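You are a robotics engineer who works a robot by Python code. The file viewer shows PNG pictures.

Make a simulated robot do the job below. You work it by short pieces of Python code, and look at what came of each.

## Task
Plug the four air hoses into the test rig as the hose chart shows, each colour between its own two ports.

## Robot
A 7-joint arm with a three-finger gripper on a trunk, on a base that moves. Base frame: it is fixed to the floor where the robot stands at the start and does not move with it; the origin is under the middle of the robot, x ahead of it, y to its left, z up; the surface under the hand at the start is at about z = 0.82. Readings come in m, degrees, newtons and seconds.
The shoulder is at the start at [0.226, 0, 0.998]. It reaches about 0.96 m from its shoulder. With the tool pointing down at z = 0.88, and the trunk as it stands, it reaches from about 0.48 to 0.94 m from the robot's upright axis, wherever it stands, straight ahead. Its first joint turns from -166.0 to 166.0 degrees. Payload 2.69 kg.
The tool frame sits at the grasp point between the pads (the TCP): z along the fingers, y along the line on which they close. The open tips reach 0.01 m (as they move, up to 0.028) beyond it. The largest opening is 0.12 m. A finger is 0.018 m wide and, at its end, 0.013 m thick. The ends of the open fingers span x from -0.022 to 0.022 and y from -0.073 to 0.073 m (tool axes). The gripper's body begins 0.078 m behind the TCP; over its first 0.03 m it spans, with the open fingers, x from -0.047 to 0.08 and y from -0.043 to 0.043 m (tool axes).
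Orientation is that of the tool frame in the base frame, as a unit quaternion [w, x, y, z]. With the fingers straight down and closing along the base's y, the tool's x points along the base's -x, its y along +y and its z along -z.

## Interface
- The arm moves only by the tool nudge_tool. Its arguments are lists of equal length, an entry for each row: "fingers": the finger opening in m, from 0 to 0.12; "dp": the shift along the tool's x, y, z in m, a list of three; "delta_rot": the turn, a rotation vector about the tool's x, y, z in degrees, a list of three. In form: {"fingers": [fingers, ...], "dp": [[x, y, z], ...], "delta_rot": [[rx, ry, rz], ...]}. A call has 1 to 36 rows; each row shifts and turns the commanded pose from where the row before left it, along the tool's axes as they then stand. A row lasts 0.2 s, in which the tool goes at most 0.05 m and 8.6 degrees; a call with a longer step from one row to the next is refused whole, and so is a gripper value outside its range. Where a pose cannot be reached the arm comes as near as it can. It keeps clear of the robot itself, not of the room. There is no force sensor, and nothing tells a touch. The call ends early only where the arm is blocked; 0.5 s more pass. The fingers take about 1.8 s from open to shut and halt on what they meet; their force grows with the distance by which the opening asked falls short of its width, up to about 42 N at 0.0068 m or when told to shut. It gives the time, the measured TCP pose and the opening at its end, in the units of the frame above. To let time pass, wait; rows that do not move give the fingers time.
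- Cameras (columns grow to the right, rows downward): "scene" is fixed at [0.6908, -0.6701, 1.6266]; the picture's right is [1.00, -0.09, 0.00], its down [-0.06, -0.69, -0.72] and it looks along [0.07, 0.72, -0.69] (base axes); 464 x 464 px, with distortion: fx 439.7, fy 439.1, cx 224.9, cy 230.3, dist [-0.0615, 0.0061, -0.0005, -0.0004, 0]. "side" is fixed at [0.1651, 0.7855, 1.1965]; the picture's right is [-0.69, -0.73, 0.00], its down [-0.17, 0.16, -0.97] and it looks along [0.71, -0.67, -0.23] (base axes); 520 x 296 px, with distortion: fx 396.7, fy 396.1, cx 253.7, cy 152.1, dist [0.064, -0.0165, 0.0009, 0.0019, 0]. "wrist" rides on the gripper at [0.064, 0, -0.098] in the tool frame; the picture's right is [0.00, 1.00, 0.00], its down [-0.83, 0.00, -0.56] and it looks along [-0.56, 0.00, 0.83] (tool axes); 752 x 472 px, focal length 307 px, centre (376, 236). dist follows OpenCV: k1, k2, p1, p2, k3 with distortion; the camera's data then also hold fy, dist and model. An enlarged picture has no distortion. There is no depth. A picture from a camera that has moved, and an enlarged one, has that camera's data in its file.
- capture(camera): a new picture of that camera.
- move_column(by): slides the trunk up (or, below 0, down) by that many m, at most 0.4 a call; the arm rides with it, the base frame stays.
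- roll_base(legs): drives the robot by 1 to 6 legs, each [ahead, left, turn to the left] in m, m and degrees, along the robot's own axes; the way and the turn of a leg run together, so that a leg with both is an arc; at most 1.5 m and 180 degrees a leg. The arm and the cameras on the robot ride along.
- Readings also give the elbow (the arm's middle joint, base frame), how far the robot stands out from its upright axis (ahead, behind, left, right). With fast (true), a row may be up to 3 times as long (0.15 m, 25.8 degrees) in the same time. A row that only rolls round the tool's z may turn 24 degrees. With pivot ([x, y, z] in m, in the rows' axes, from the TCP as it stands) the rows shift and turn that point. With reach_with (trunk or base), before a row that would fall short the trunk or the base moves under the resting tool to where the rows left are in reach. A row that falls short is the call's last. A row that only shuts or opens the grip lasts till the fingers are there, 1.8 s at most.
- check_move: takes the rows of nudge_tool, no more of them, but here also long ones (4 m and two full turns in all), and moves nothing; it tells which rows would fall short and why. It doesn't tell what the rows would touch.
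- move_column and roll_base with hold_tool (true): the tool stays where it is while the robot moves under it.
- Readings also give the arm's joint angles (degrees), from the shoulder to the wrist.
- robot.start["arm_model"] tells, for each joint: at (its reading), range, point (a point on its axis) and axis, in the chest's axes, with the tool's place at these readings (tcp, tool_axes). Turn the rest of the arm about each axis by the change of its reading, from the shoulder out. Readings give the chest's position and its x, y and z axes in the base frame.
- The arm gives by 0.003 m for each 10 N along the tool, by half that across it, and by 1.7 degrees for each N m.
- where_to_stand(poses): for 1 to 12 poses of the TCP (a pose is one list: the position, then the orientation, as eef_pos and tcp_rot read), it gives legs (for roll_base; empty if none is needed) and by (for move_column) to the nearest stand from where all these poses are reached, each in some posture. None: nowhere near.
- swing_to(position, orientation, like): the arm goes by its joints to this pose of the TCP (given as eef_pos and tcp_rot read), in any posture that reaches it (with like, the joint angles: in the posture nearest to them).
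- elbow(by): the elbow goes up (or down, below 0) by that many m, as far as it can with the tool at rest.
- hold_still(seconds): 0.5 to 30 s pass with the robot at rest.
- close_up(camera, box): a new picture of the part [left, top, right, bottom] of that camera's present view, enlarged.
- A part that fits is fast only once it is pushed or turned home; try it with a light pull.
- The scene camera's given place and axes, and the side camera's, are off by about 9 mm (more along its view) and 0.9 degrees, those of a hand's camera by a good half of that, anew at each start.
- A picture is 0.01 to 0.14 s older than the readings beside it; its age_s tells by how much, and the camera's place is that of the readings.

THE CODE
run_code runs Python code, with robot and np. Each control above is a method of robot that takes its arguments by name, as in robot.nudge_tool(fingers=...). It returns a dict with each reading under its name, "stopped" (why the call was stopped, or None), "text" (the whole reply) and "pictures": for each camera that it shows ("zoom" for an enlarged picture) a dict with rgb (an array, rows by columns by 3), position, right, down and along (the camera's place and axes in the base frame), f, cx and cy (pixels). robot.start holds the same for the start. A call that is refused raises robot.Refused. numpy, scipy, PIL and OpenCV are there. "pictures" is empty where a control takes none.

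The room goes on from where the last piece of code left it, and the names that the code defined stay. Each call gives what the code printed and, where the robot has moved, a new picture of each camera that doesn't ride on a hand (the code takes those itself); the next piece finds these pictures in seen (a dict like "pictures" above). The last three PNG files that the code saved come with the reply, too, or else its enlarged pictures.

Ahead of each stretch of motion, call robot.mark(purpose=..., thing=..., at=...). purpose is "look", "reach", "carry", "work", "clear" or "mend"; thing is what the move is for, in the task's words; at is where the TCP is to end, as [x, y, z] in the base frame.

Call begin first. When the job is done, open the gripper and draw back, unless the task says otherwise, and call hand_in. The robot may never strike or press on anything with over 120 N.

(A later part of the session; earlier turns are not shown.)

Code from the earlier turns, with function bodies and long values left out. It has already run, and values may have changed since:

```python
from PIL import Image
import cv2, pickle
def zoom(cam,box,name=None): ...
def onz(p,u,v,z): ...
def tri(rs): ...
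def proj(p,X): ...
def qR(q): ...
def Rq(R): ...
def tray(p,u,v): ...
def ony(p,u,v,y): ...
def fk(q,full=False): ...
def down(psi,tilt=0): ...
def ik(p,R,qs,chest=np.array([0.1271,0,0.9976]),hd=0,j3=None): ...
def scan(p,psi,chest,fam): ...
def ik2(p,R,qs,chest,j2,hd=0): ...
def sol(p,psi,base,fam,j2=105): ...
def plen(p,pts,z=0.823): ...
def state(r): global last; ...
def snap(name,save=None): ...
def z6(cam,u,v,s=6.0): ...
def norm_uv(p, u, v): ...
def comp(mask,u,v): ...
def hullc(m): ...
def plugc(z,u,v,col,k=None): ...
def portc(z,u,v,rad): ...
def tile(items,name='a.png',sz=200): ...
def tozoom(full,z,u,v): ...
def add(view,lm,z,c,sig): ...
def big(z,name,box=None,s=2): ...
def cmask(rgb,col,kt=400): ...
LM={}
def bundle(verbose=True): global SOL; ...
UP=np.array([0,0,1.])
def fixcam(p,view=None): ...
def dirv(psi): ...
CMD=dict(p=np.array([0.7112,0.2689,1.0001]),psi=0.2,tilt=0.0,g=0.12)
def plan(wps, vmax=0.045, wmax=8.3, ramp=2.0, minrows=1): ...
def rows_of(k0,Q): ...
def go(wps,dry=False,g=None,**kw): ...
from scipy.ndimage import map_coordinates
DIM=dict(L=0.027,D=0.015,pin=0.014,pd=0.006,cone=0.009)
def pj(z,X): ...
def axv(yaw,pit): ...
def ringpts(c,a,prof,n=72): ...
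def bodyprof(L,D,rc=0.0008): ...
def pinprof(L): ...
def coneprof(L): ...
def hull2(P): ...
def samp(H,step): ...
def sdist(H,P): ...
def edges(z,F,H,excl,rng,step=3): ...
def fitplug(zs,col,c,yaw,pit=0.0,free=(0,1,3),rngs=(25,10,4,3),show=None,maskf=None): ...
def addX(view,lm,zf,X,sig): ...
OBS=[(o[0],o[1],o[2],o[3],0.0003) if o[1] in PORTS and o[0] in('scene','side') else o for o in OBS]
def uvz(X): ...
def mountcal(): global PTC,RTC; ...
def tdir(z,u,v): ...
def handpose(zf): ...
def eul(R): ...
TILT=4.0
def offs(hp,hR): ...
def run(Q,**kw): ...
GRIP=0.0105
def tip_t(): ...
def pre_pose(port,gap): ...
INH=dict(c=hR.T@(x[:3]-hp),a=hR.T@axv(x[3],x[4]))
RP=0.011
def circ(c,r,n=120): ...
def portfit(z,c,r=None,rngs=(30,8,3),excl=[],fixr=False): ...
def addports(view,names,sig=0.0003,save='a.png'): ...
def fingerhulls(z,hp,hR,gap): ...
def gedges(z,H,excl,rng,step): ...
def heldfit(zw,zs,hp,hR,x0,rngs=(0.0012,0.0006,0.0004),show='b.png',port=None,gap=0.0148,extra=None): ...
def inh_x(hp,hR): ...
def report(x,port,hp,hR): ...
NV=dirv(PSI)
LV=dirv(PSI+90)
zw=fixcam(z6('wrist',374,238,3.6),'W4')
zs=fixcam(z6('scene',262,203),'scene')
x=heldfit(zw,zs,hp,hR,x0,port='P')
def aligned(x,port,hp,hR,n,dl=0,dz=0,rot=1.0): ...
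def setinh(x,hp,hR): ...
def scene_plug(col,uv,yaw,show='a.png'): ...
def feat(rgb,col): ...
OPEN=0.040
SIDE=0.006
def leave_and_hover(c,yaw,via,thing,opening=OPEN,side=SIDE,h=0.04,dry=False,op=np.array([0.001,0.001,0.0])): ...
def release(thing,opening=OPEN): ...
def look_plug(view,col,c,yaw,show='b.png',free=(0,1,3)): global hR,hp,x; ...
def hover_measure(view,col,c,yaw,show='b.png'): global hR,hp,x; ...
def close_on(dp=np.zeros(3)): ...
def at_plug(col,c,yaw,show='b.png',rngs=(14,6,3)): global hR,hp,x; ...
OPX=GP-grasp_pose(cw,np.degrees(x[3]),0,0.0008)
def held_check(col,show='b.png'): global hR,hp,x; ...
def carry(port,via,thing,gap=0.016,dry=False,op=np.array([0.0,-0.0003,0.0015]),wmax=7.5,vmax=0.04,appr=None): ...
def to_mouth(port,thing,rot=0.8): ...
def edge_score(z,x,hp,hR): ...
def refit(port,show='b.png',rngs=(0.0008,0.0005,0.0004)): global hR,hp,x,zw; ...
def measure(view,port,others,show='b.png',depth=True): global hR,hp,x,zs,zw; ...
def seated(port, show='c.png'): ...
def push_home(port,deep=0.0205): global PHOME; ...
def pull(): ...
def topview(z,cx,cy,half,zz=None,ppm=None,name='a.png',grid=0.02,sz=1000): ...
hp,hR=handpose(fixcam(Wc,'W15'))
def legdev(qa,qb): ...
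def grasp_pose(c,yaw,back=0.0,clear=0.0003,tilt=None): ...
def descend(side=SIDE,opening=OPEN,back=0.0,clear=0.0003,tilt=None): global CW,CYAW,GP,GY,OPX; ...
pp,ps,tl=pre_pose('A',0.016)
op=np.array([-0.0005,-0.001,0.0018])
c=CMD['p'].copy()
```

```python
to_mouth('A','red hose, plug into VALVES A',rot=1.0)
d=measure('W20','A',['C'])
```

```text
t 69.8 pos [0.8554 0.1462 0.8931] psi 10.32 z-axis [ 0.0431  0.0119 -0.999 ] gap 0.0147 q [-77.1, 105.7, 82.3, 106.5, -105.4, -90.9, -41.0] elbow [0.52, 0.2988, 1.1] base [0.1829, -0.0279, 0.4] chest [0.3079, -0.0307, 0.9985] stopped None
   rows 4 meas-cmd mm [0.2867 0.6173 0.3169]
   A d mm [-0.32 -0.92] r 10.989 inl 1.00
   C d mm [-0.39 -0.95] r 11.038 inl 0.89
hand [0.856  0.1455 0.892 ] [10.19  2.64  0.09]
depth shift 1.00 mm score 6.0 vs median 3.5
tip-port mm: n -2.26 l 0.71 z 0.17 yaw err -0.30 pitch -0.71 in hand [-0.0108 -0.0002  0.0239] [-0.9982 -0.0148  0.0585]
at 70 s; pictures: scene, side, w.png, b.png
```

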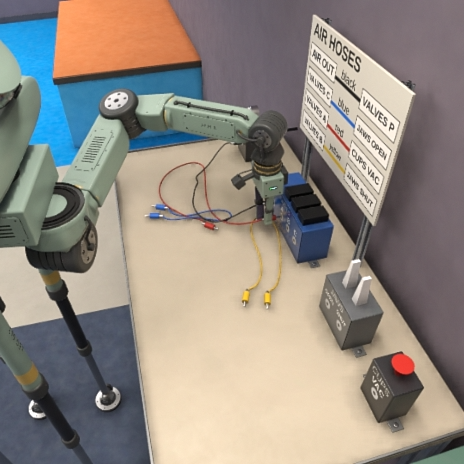

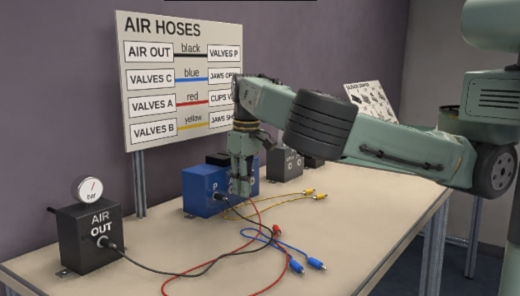

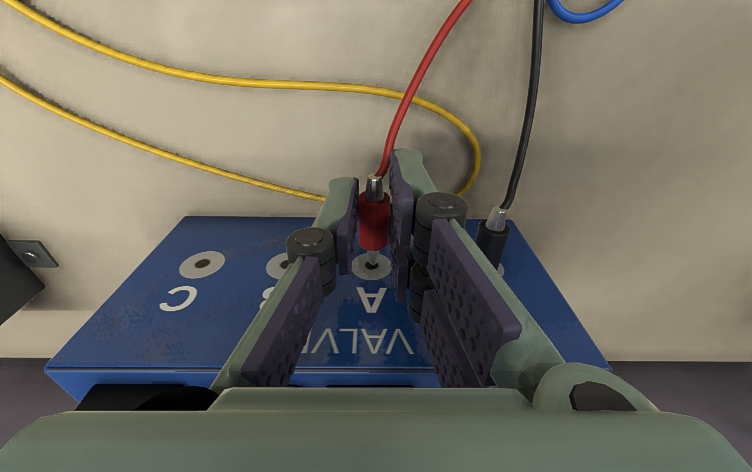

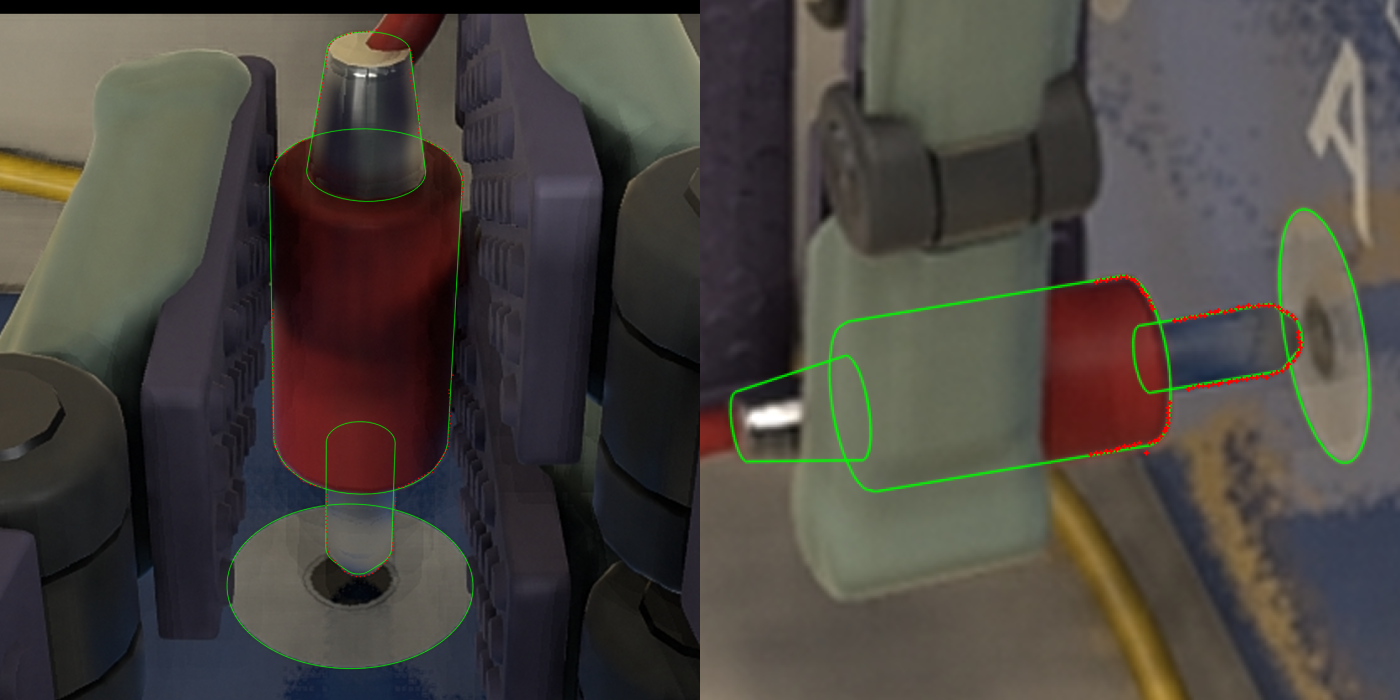

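```python
def seat_and_pull(port,others,v):
    ok=push_home(port)
    if not ok: return
    d=measure(v+'a',port,others,show='a.png')
    if d@NV>0.0132:
        pull();d=measure(v+'b',port,others);print('after pull n = %.2f'%(d@NV*1e3))
    else: print('NOT HOME')
seat_and_pull('A',['C'],'W21')
```

```text
t 70.8 pos [0.8649 0.1465 0.8921] psi 10.44 z-axis [ 0.0371  0.0114 -0.9992] gap 0.0147 q [-75.6, 105.5, 82.7, 104.5, -105.2, -91.3, -40.6] elbow [0.5268, 0.2954, 1.0982] base [0.1829, -0.0279, 0.4] chest [0.3078, -0.0307, 0.9985] stopped None
   rows 3 meas-cmd mm [-0.4463 -0.1007 -0.5131]
lag at 8 mm: 0.8
t 71.5 pos [0.8719 0.1482 0.8938] psi 10.21 z-axis [ 0.0274  0.0085 -0.9996] gap 0.0147 q [-74.0, 105.3, 83.2, 102.1, -105.2, -92.2, -39.6] elbow [0.5376, 0.2906, 1.0961] base [0.1828, -0.0279, 0.4] chest [0.3084, -0.0303, 0.9998] stopped None
   rows 3 meas-cmd mm [-5.7694 -0.4964  1.1869]
lag at end: 6.2
   A d mm [ 0.4  -0.05] r 10.888 inl 1.00
   C d mm [ 0.1  -0.38] r 11.072 inl 0.89
hand [0.8725 0.1475 0.8925] [10.15  1.59  0.07]
depth shift 1.25 mm score 3.4 vs median 2.5
tip-port mm: n 13.57 l 0.09 z -0.93 yaw err -0.06 pitch -4.21 in hand [-0.0105 -0.0001  0.0233] [-0.9948 -0.0099  0.1011]
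t 72.2 pos [0.8717 0.1481 0.8931] psi 10.44 z-axis [ 0.0472  0.0103 -0.9988] gap 0.0147 q [-75.0, 105.1, 82.7, 103.6, -104.5, -91.3, -40.4] elbow [0.5319, 0.2955, 1.0952] base [0.1833, -0.0278, 0.4] chest [0.3099, -0.0301, 0.9989] stopped None
   rows 2 meas-cmd mm [2.6075 0.8622 0.4869]
   A d mm [-0.33 -0.2 ] r 10.836 inl 1.00
   C d mm [-0.7  -0.38] r 11.074 inl 0.91
hand [0.8718 0.1472 0.892 ] [10.46  2.78  0.13]
depth shift 1.75 mm score 3.5 vs median 2.5
tip-port mm: n 13.83 l 0.04 z -0.26 yaw err 0.03 pitch -1.11 in hand [-0.0106 -0.0001  0.0234] [-0.9976 -0.0137  0.0679]
after pull n = 13.83
at 72 s; pictures: scene, side, a.png, w.png, b.png
```

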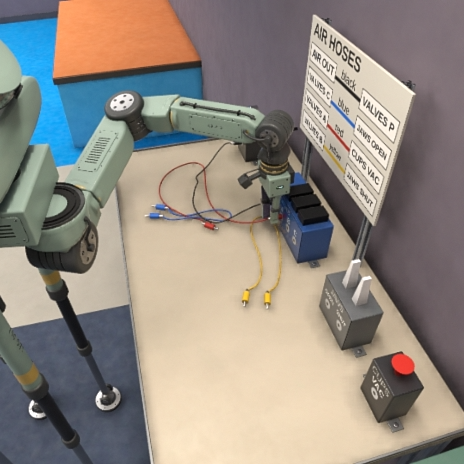

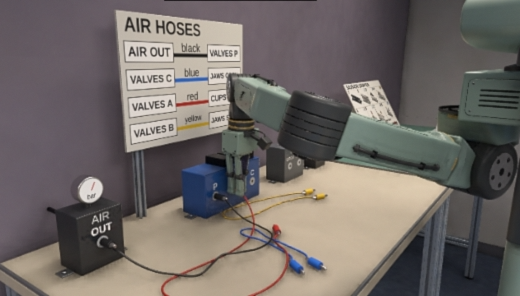

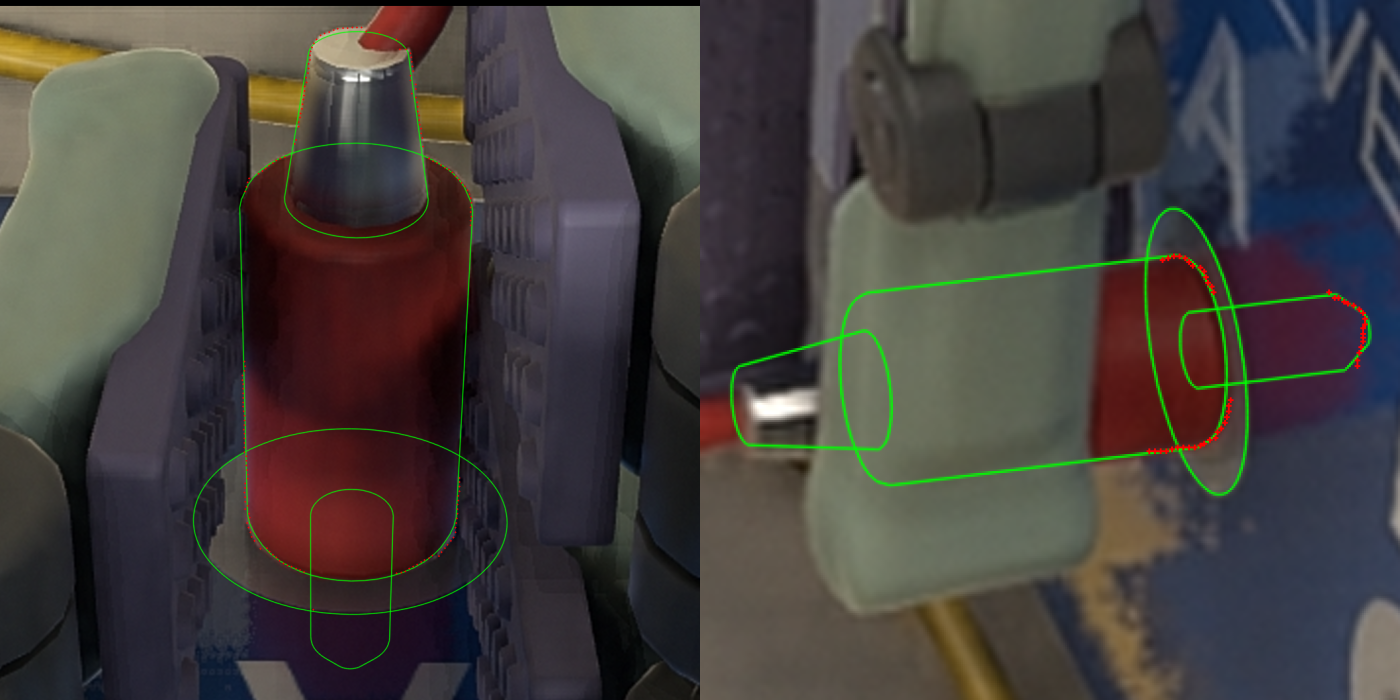

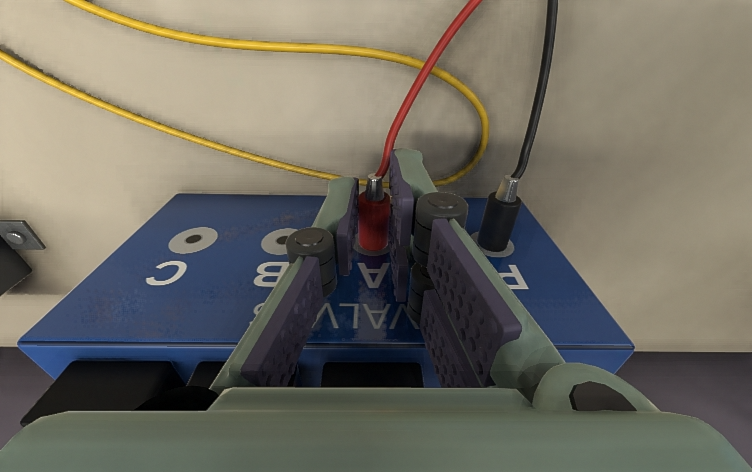

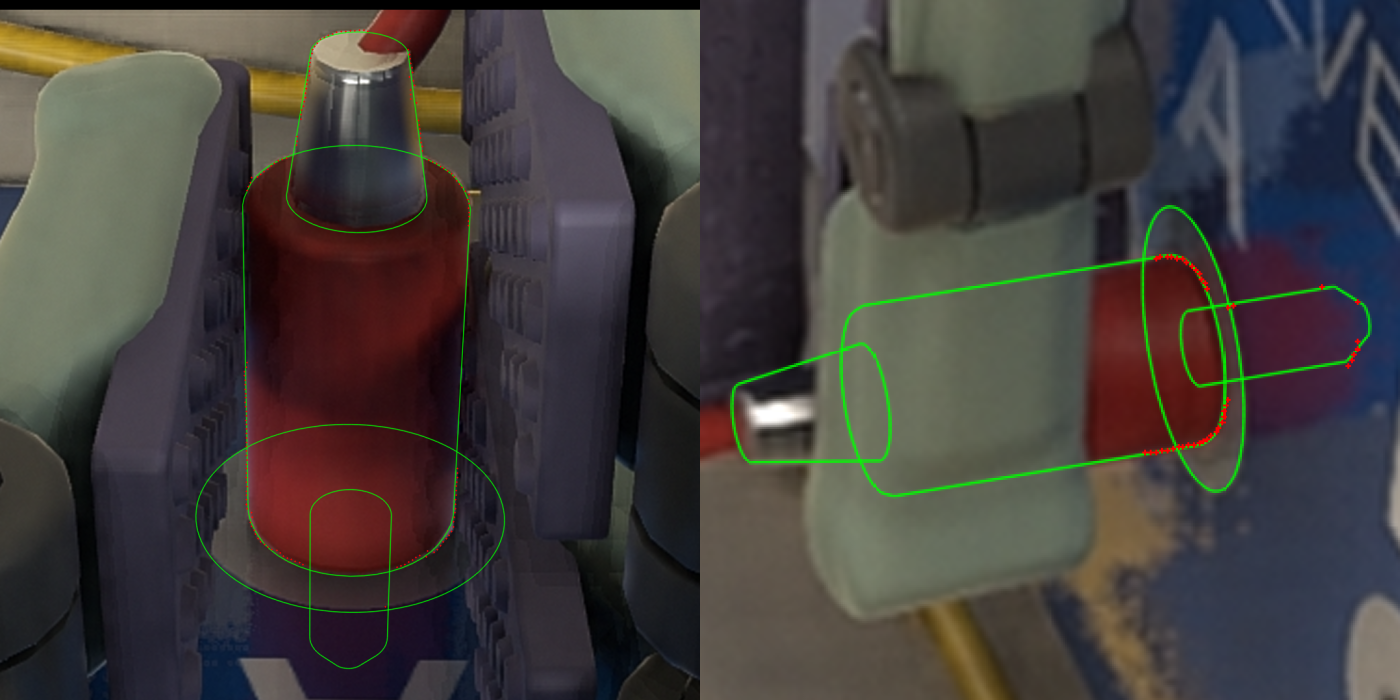

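```python
z=fixcam(zoom('scene',[120,130,350,360]),'scene');_=topview(z,0.74,0.12,0.36,zz=0.82,name='b.png',grid=0.05)
z=fixcam(z6('scene',213,220),'scene');_=topview(z,0.72,0.2,0.09,zz=0.821,name='a.png',grid=0.02)
cy2,yy2=scene_plug('y',(268,298),-98,show=None);cy1,yy1=scene_plug('y',(245,296),-105,show=None)
big(z6('side',268,240,5),'c.png')
```

```text
y [ 0.8278 -0.0762  0.8252] -98.65584824451057
y [ 0.7802 -0.0661  0.8252] -104.75971411092515
at 72 s; pictures: b.png, a.png, c.png
```

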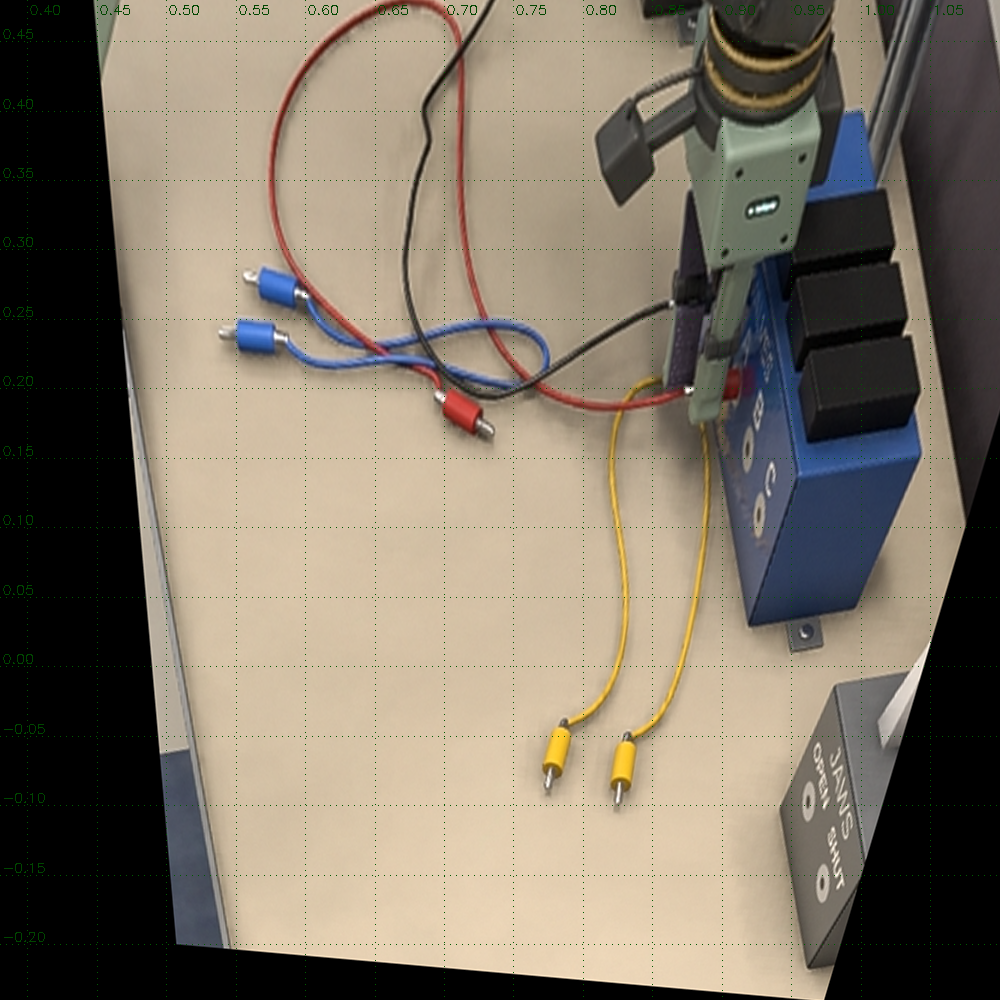

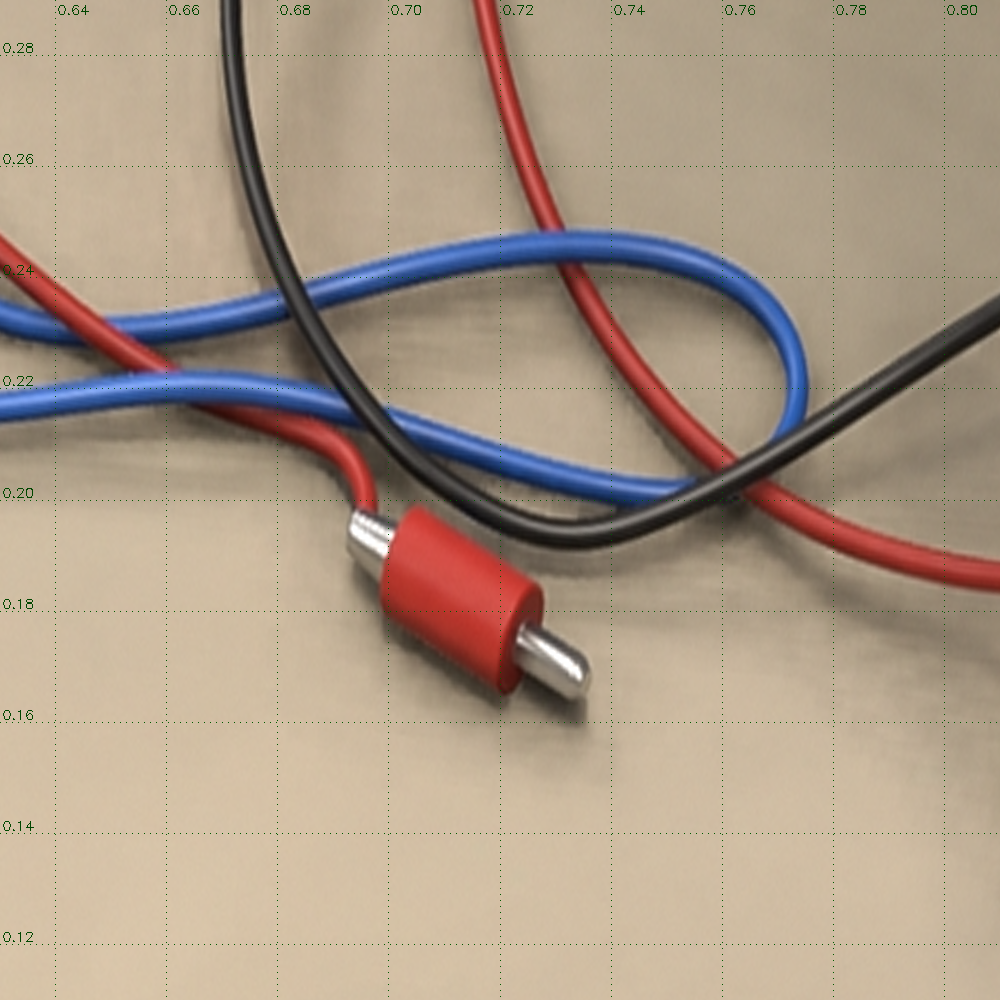

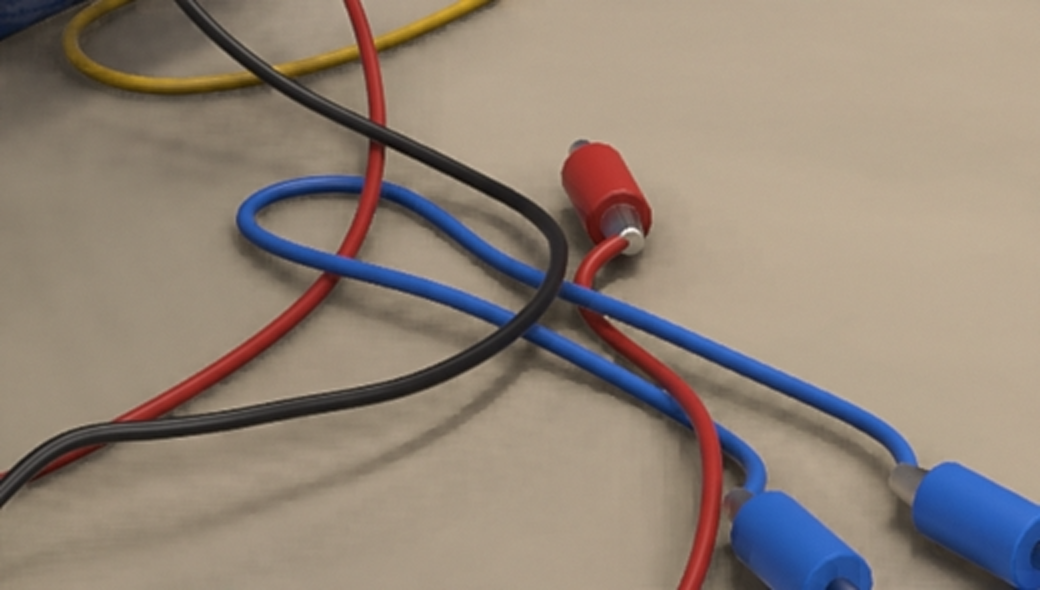

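```python
release('red hose, plug in VALVES A')
r=leave_and_hover(cy2,yy2,[(np.array([0.815,0.0,0.945]),-60,OPEN)],'yellow hose, first plug',op=np.array([0,0,0.0015]),h=0.035)
hover_measure('W22','y',cy2,yy2)
```

```text
t 73.0 pos [0.869  0.1475 0.8941] psi 10.56 z-axis [ 0.0418  0.0039 -0.9991] gap 0.0395 q [-75.0, 105.0, 82.6, 103.5, -105.0, -91.6, -40.3] elbow [0.5315, 0.2952, 1.0938] base [0.1829, -0.0279, 0.4] chest [0.3085, -0.0312, 1.0001] stopped None
   rows 1 meas-cmd mm [-0.0925  0.2622  1.4869]
t 76.6 pos [ 0.8352 -0.0653  0.8845] psi -98.84 z-axis [-0.0165 -0.0668 -0.9976] gap 0.0395 q [-55.1, 96.5, 75.0, 114.6, -104.9, -97.8, 36.9] elbow [0.6412, 0.2441, 1.0464] base [0.1829, -0.0279, 0.4] chest [0.309, -0.0314, 0.9954] stopped None
   rows 16 meas-cmd mm [-0.1785  1.123  -1.0836]
z est [0.8826 0.8839 0.8841] size says dz -0.1 spread [0. 0.]
plug [ 0.8295 -0.075   0.8252] yaw -98.72 vs expected [ 1.7244  1.2896 -0.    ] in tool [-0.0055 -0.0062  0.0589] hand [ 0.8374 -0.0665  0.8835] [-98.83   3.9   -0.32]
at 77 s; pictures: scene, side, w.png, b.png
```

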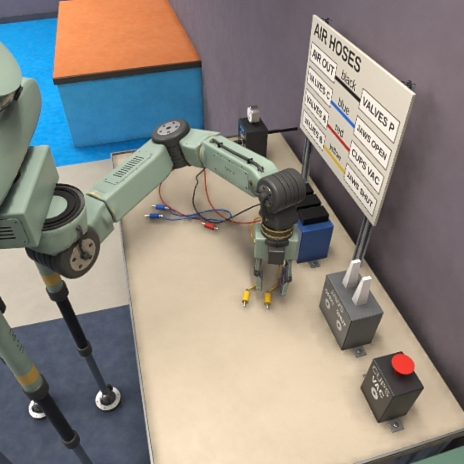

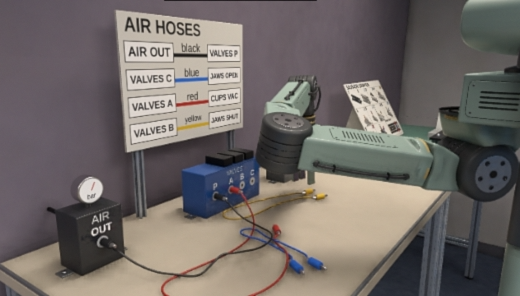

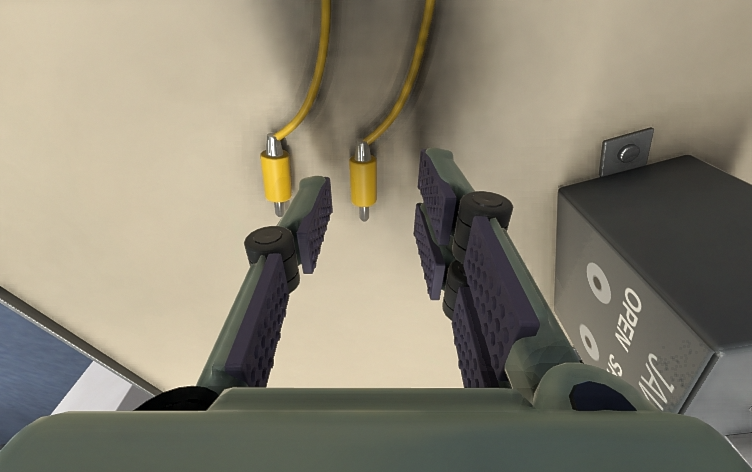

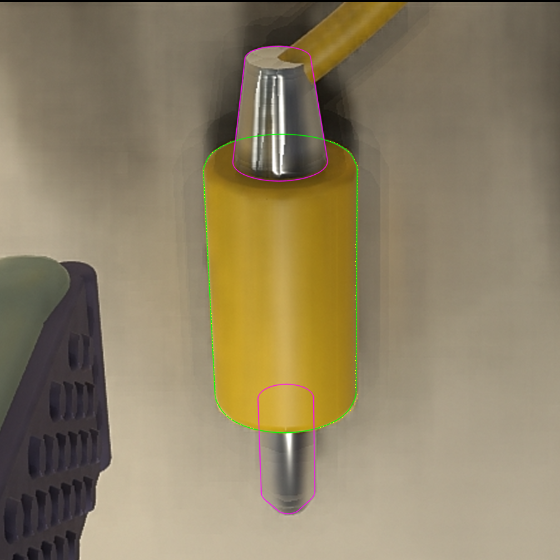

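```python
ZOFF=-0.0019+SOL['zp']-0.8237
def grasp_at_bottom(col,tilt=None,back=0.0,dzmax=0.001):
    tilt=TILT if tilt is None else tilt
    at_plug(col,CW,CYAW)
    want=down(0,tilt).T@(-grasp_pose(np.zeros(3),0,back,0.0003,tilt));e=hR@(hR.T@(x[:3]-hp)-want)
    e[2]=np.clip(e[2],-dzmax,0.0);tgt=CMD['p']+e;print('shift mm',e*1e3)
    if np.linalg.norm(e[:2])>0.012: print('too far');return False
    close_on(tgt-GP);held_check(col);return True
r=descend()
grasp_at_bottom('y')
```

```text
wanted in tool [-0.0092 -0.      0.0241]
t 77.8 pos [ 0.8352 -0.0654  0.8499] psi -98.68 z-axis [-0.0136 -0.067  -0.9977] gap 0.0395 q [-55.8, 94.4, 78.7, 116.5, -101.5, -95.0, 36.8] elbow [0.6378, 0.2481, 1.0302] base [0.1829, -0.0279, 0.4] chest [0.3083, -0.0314, 0.9946] stopped None
   rows 4 meas-cmd mm [ 0.1516 -0.389  -0.727 ]
spread [0.   0.01 0.01] in tool [-0.0083 -0.0055  0.0236] yaw rel 0.04 hand [ 0.8363 -0.0661  0.8482] [-98.79   4.03  -0.2 ]
shift mm [-5.3438  1.7398  0.    ]
t 78.5 pos [ 0.8285 -0.0641  0.8495] psi -98.68 z-axis [-0.0136 -0.067  -0.9977] gap 0.0149 q [-56.6, 94.2, 78.5, 117.6, -101.6, -95.1, 36.5] elbow [0.6345, 0.2505, 1.027] base [0.1829, -0.0279, 0.4] chest [0.3082, -0.0314, 0.9946] stopped None
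   rows 2 meas-cmd mm [-1.2046 -0.8288 -1.127 ]
[[-11.1, -0.0, 23.3], [-11.1, -0.0, 23.3], [-11.1, -0.0, 23.3], [-11.1, -0.0, 23.3], [-11.1, -0.0, 23.3]]
{'c': array([-0.0111, -0.    ,  0.0233]), 'a': array([-0.9977, -0.0016,  0.0683])} hand [ 0.8301 -0.0631  0.8485] [-98.83   3.92  -0.15]
at 79 s; pictures: scene, side, a.png, b.png
```

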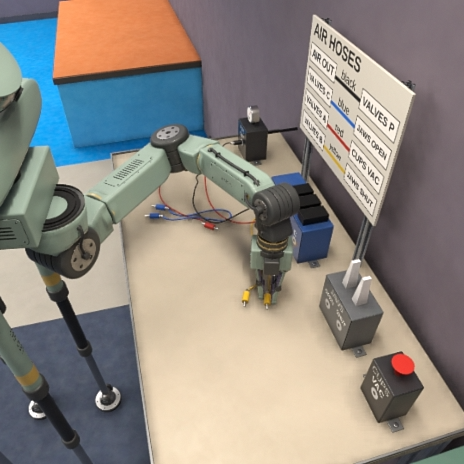

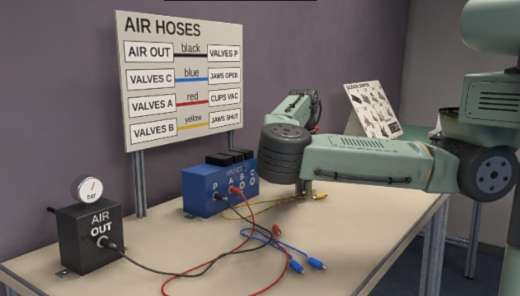

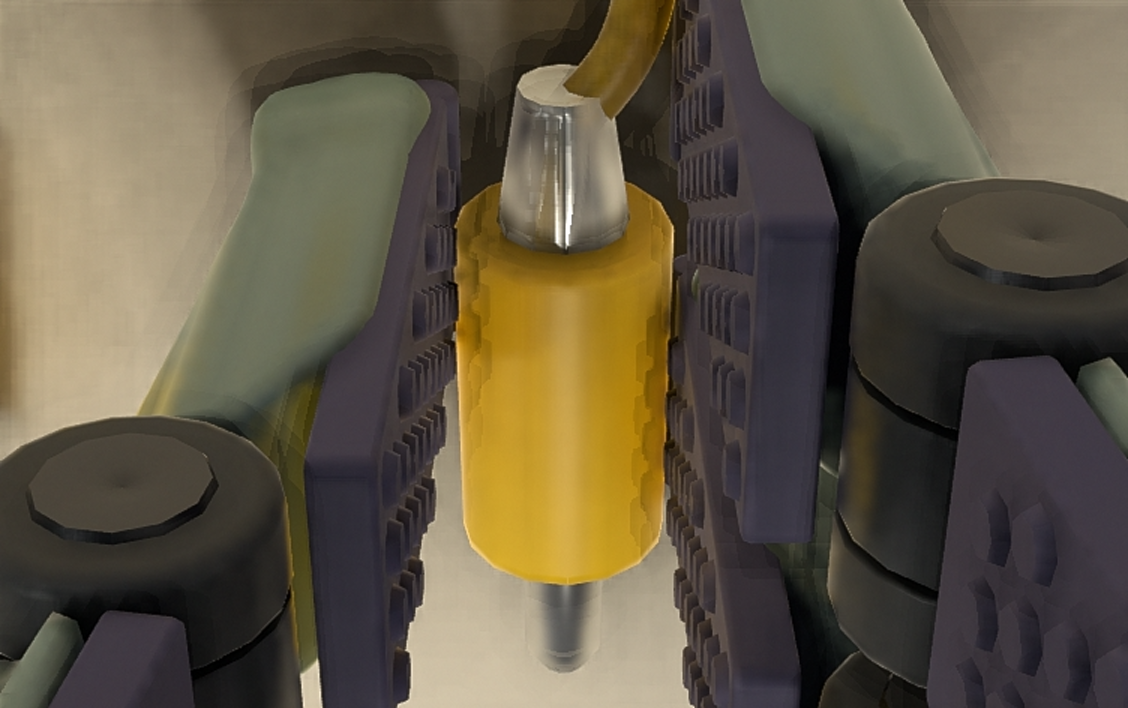

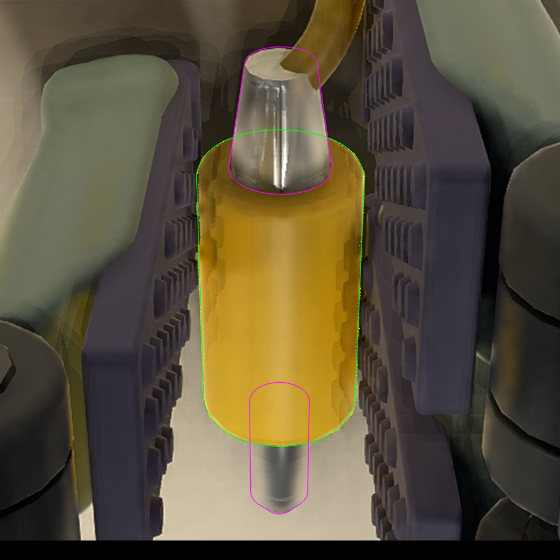

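```python
def opnow(): return np.array([-0.0008,-0.0003,-ZOFF+0.0003])
pp,ps,tl=pre_pose('SHUT',0.016);op=opnow();c=CMD['p'].copy();print(pp,ps,tl)
robot.mark(purpose='carry',thing='yellow hose, plug to JAWS SHUT',at=pp.tolist())
r=go([(c+[0.003,-0.008,0.025],CMD['psi']+5,GRIP),(np.array([0.862,-0.15,0.897]),-50,GRIP),(np.array([0.882,-0.193,0.894]),-8,GRIP),(pp+op,ps,GRIP,tl)],g=GRIP,vmax=0.025,wmax=7.5)
d=measure('W23','SHUT',['OPEN'])
```

```text
[ 0.9007 -0.1962  0.8901] 9.741149523076245 3.9188210214482857
t 82.2 pos [ 0.9007 -0.1971  0.8913] psi 9.87 z-axis [ 0.0654  0.0097 -0.9978] gap 0.0149 q [-31.9, 107.1, 85.7, 99.1, -103.9, -90.5, -77.8] elbow [0.7183, 0.1199, 1.1057] base [0.1829, -0.0279, 0.4] chest [0.3074, -0.0308, 0.9987] stopped None
   rows 17 meas-cmd mm [ 0.8275 -0.5922  0.4755]
   SHUT d mm [1.17 0.12] r 11.085 inl 0.94
   OPEN d mm [-0.11 -0.13] r 10.952 inl 0.39
   (not used)
hand [ 0.8995 -0.1982  0.8918] [ 9.8   3.84 -0.07]
depth shift 2.75 mm score 3.7 vs median 2.7
tip-port mm: n -14.73 l -2.40 z -1.44 yaw err -0.61 pitch -0.20 in hand [-0.0118 -0.0001  0.0241] [-0.9974 -0.0132  0.0706]
at 82 s; pictures: scene, side, w.png, b.png
```

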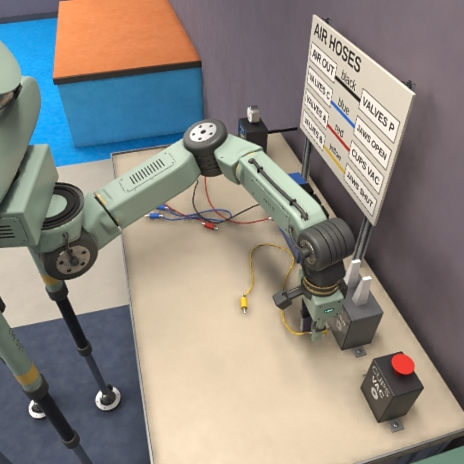

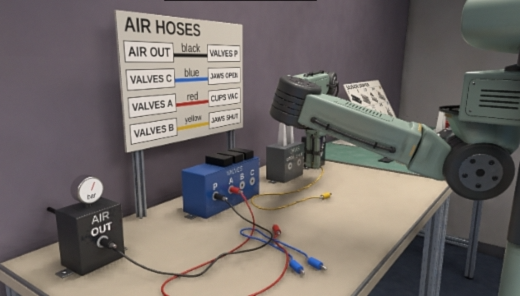

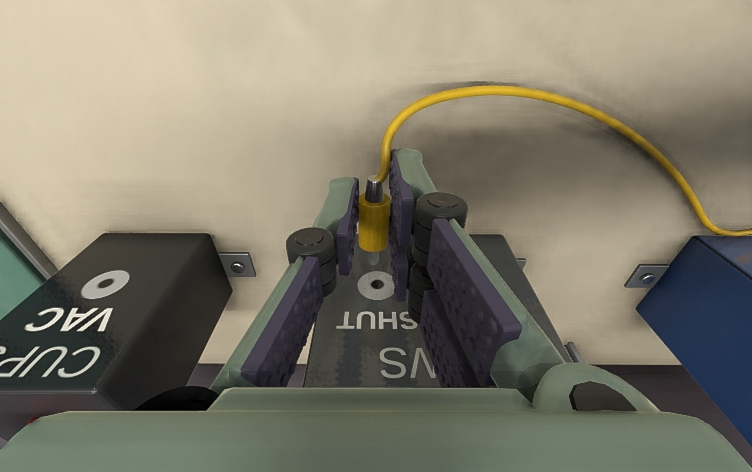

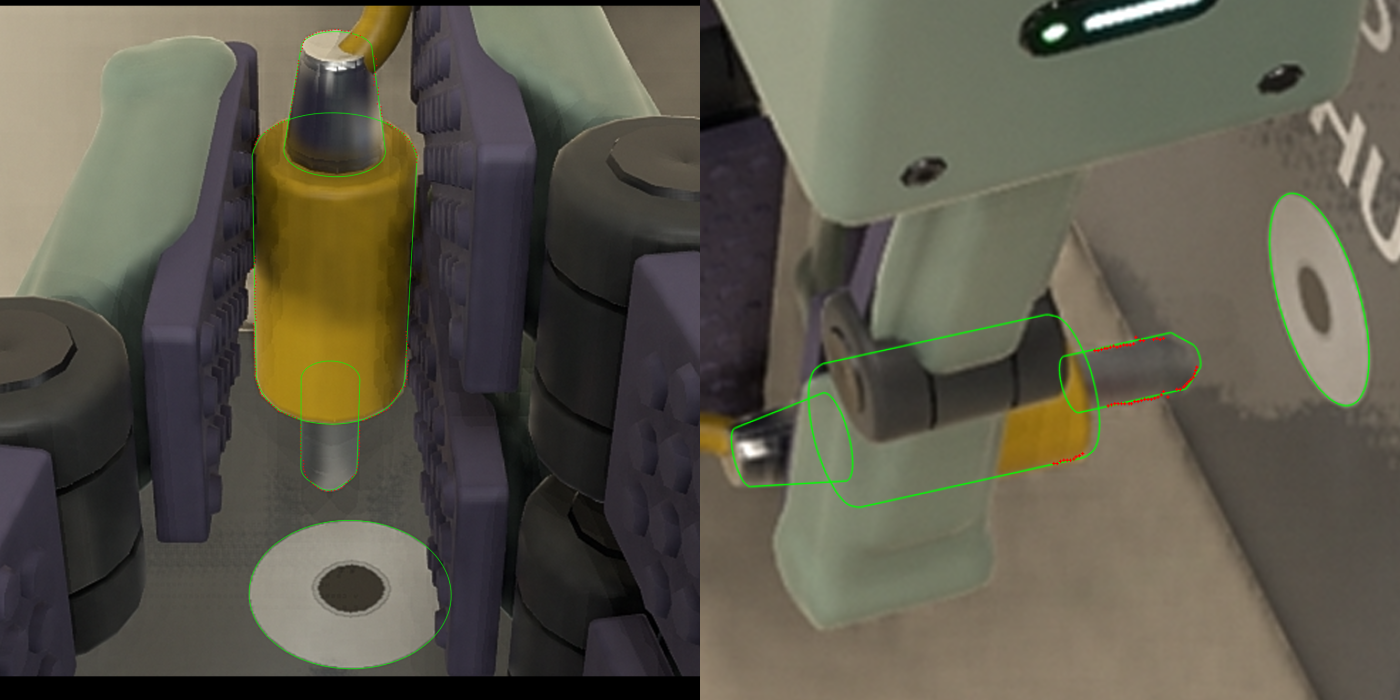

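```python
OBS=[o for o in OBS if o[0]!='W23']
d=measure('W23','SHUT',['VAC'])
print(SOL['dv']['W23']*1e3)
big(z6('side',312,155),'c.png')
```

```text
SHUT d mm [0.66 0.1 ] r 11.072 inl 0.94
   VAC d mm [0.19 0.63] r 11.052 inl 0.89
hand [ 0.8998 -0.1981  0.8914] [9.75 3.84 0.02]
depth shift 2.50 mm score 3.5 vs median 2.7
tip-port mm: n -14.29 l -2.39 z -1.76 yaw err -0.65 pitch 0.33 in hand [-0.0119 -0.0001  0.0245] [-0.998  -0.0132  0.0612]
[ 0.2532 -0.4692 -0.4247  0.5782  0.3603 -0.8859]
at 82 s; pictures: w.png, b.png, c.png
```

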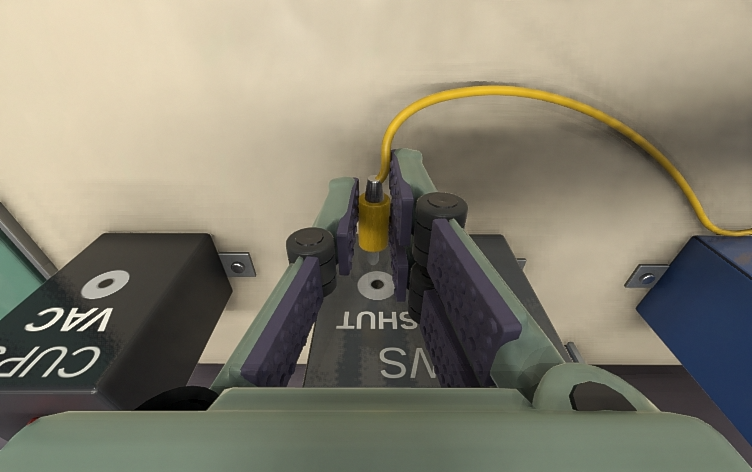

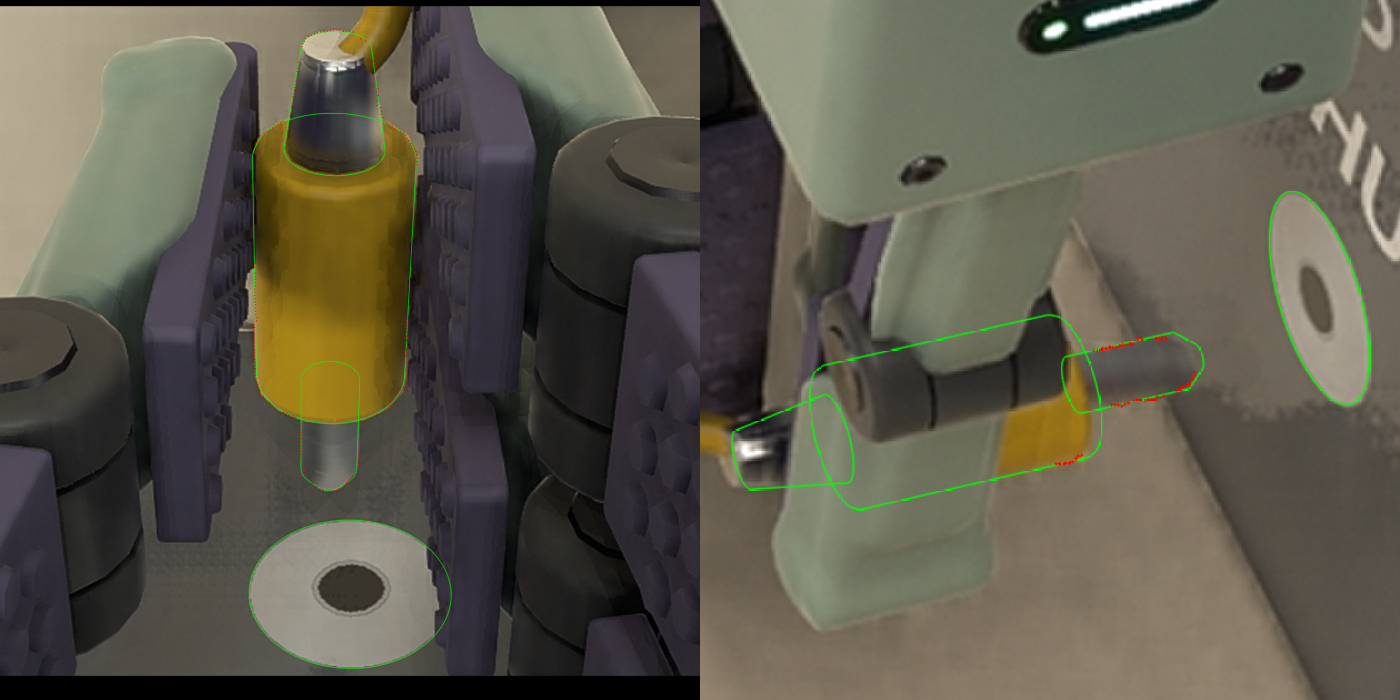

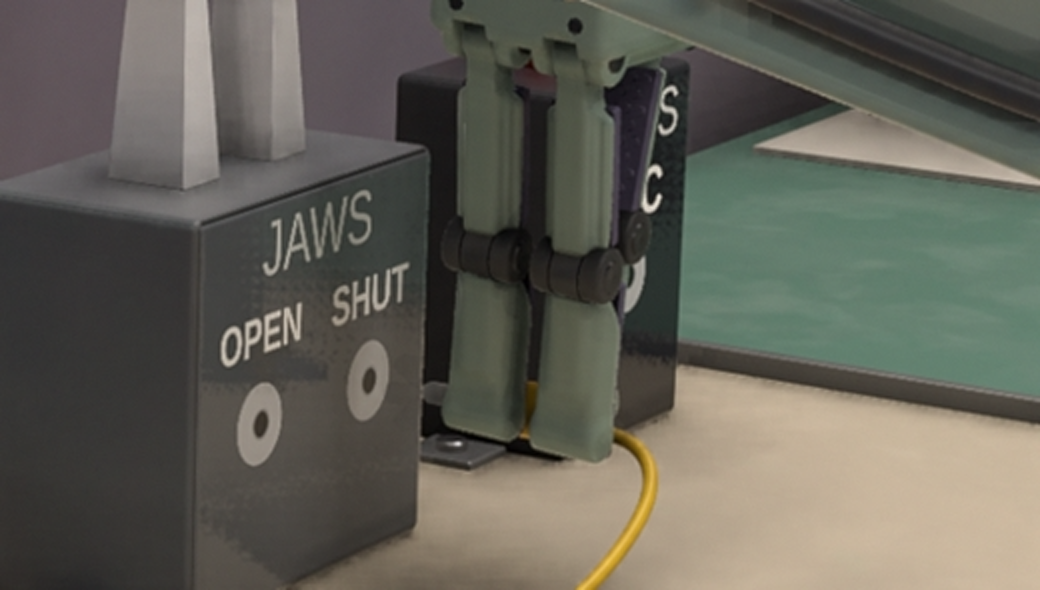

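```python
COL='y'
def edge_score(z,x,hp,hR):
    F=cv2.GaussianBlur(z['rgb'].astype(np.float32),(0,0),1.0);a=axv(x[3],x[4]);fh=fingerhulls(z,hp,hR,0.0148)[:1];Fc=feat(z['rgb'],COL)
    Hb=hull2(pj(z,ringpts(x[:3],a,bodyprof(DIM['L'],DIM['D']),36)));Hp=hull2(pj(z,ringpts(x[:3],a,pinprof(DIM['L']),36)))
    P,N=samp(Hb,1.0);ok=(sdist(Hp,P)>2)&(N@(pj(z,x[:3]+a*0.01)-pj(z,x[:3]))[0]>-0.3);P,N=P[ok],N[ok]
    V=[map_coordinates(Fc,[(P+t*N)[:,1]-.5,(P+t*N)[:,0]-.5],order=1,mode='nearest') for t in(-1,1)];sb=np.sqrt(np.clip(V[0]-V[1],0,None)).sum()
    P,N=samp(Hp,1.0);ok=(sdist(Hb,P)>2)&(sdist(fh[0],P)>2);P,N=P[ok],N[ok]
    V=[np.stack([map_coordinates(F[...,i],[(P+t*N)[:,1]-.5,(P+t*N)[:,0]-.5],order=1,mode='nearest') for i in range(3)],-1) for t in(-1,1)]
    return sb,np.sqrt(np.linalg.norm(V[0]-V[1],axis=1)).sum()
def refit(port,show='b.png',rngs=(0.0005,0.0004)):
    global x,hp,hR,zw
    hp,hR=handpose(zw);x0=heldfit(zw,None,hp,hR,inh_x(hp,hR),port=port,show=show,rngs=(0.002,0.001,0.0005))
    los=LM[port]-zw['position'];los/=np.linalg.norm(los);ss=np.arange(-0.004,0.0041,0.00025)
    sc=np.array([edge_score(zs,np.r_[x0[:3]+los*s,x0[3:]],hp+los*s,hR) for s in ss]);inside=((x0[:3]-LM[port])@NV)>-0.02
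    tot=sc[:,0]+(0 if inside else sc[:,1]);s=ss[int(np.argmax(tot))];print('depth shift %.2f mm (body %.2f, pin %.2f)'%(s*1e3,ss[sc[:,0].argmax()]*1e3,ss[sc[:,1].argmax()]*1e3))
    zw=dict(zw);zw['position']=zw['position']+los*s;hp,hR=handpose(zw);x0[:3]+=los*s;report(x0,port,hp,hR)
    x=heldfit(zw,zs,hp,hR,x0,port=port,show=show,rngs=rngs);return report(x,port,hp,hR)
zw=fixcam(z6('wrist',374,236,3.6),'W23');d=refit('SHUT')
```

```text
depth shift 3.25 mm (body 2.75, pin 3.25)
tip-port mm: n -14.42 l -2.31 z -1.57 yaw err -0.52 pitch -0.41 in hand [-0.0113 -0.0001  0.0234] [-0.9972 -0.0108  0.0741]
tip-port mm: n -14.05 l -2.35 z -1.96 yaw err -0.62 pitch -0.04 in hand [-0.0117 -0.0001  0.0239] [-0.9976 -0.0125  0.0677]
at 82 s; pictures: b.png
```

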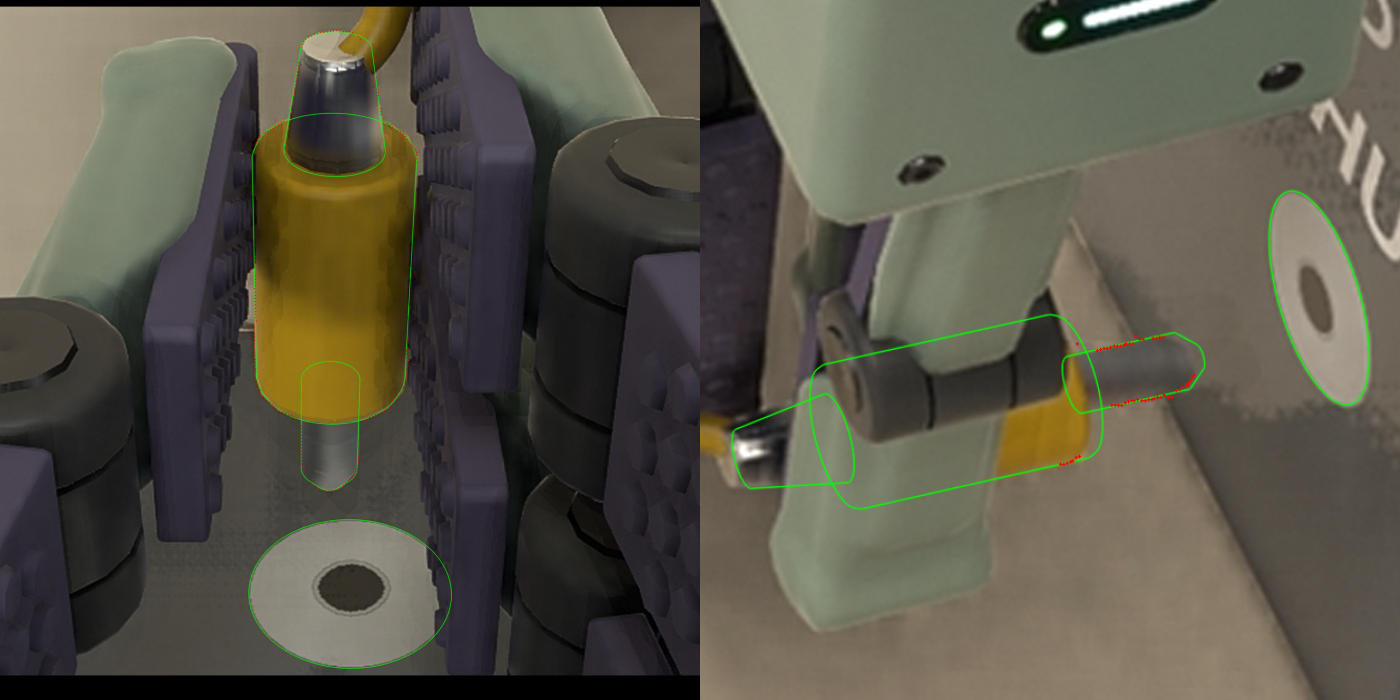

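```python
c_,r_,q_,H_=portfit(zs,LM['SHUT'],rngs=(10,6));print('port in scene',(c_-LM['SHUT'])@LV*1e3,(c_-LM['SHUT'])[2]*1e3,r_)
m=np.int32(pj(zs,x[:3]+NV*0.012)[0]);S=7
im=cv2.resize(zs['rgb'][m[1]-55:m[1]+45,m[0]-90:m[0]+110],None,fx=S,fy=S,interpolation=cv2.INTER_CUBIC)
a=axv(x[3],x[4])
for pr in(bodyprof(DIM['L'],DIM['D']),pinprof(DIM['L'])):
    for p in samp(hull2(pj(zs,ringpts(x[:3],a,pr))),3)[0]: cv2.circle(im,(int((p[0]-m[0]+90)*S),int((p[1]-m[1]+55)*S)),1,(0,255,0),-1)
for p in samp(hull2(pj(zs,circ(LM['SHUT'],RP))),3)[0]: cv2.circle(im,(int((p[0]-m[0]+90)*S),int((p[1]-m[1]+55)*S)),1,(0,255,0),-1)
Image.fromarray(im).save('a.png')
for nm,v in(('n',NV),('l',LV),('z',UP)): print(nm,(pj(zs,x[:3]+v*0.001)-pj(zs,x[:3]))[0]*S)
```

```text
port in scene -0.2485999604381607 0.06688501123819357 0.011050766077954391
n [19.0526 -4.4706]
l [ -8.2916 -17.0009]
z [  3.0041 -11.5746]
at 82 s; pictures: a.png
```

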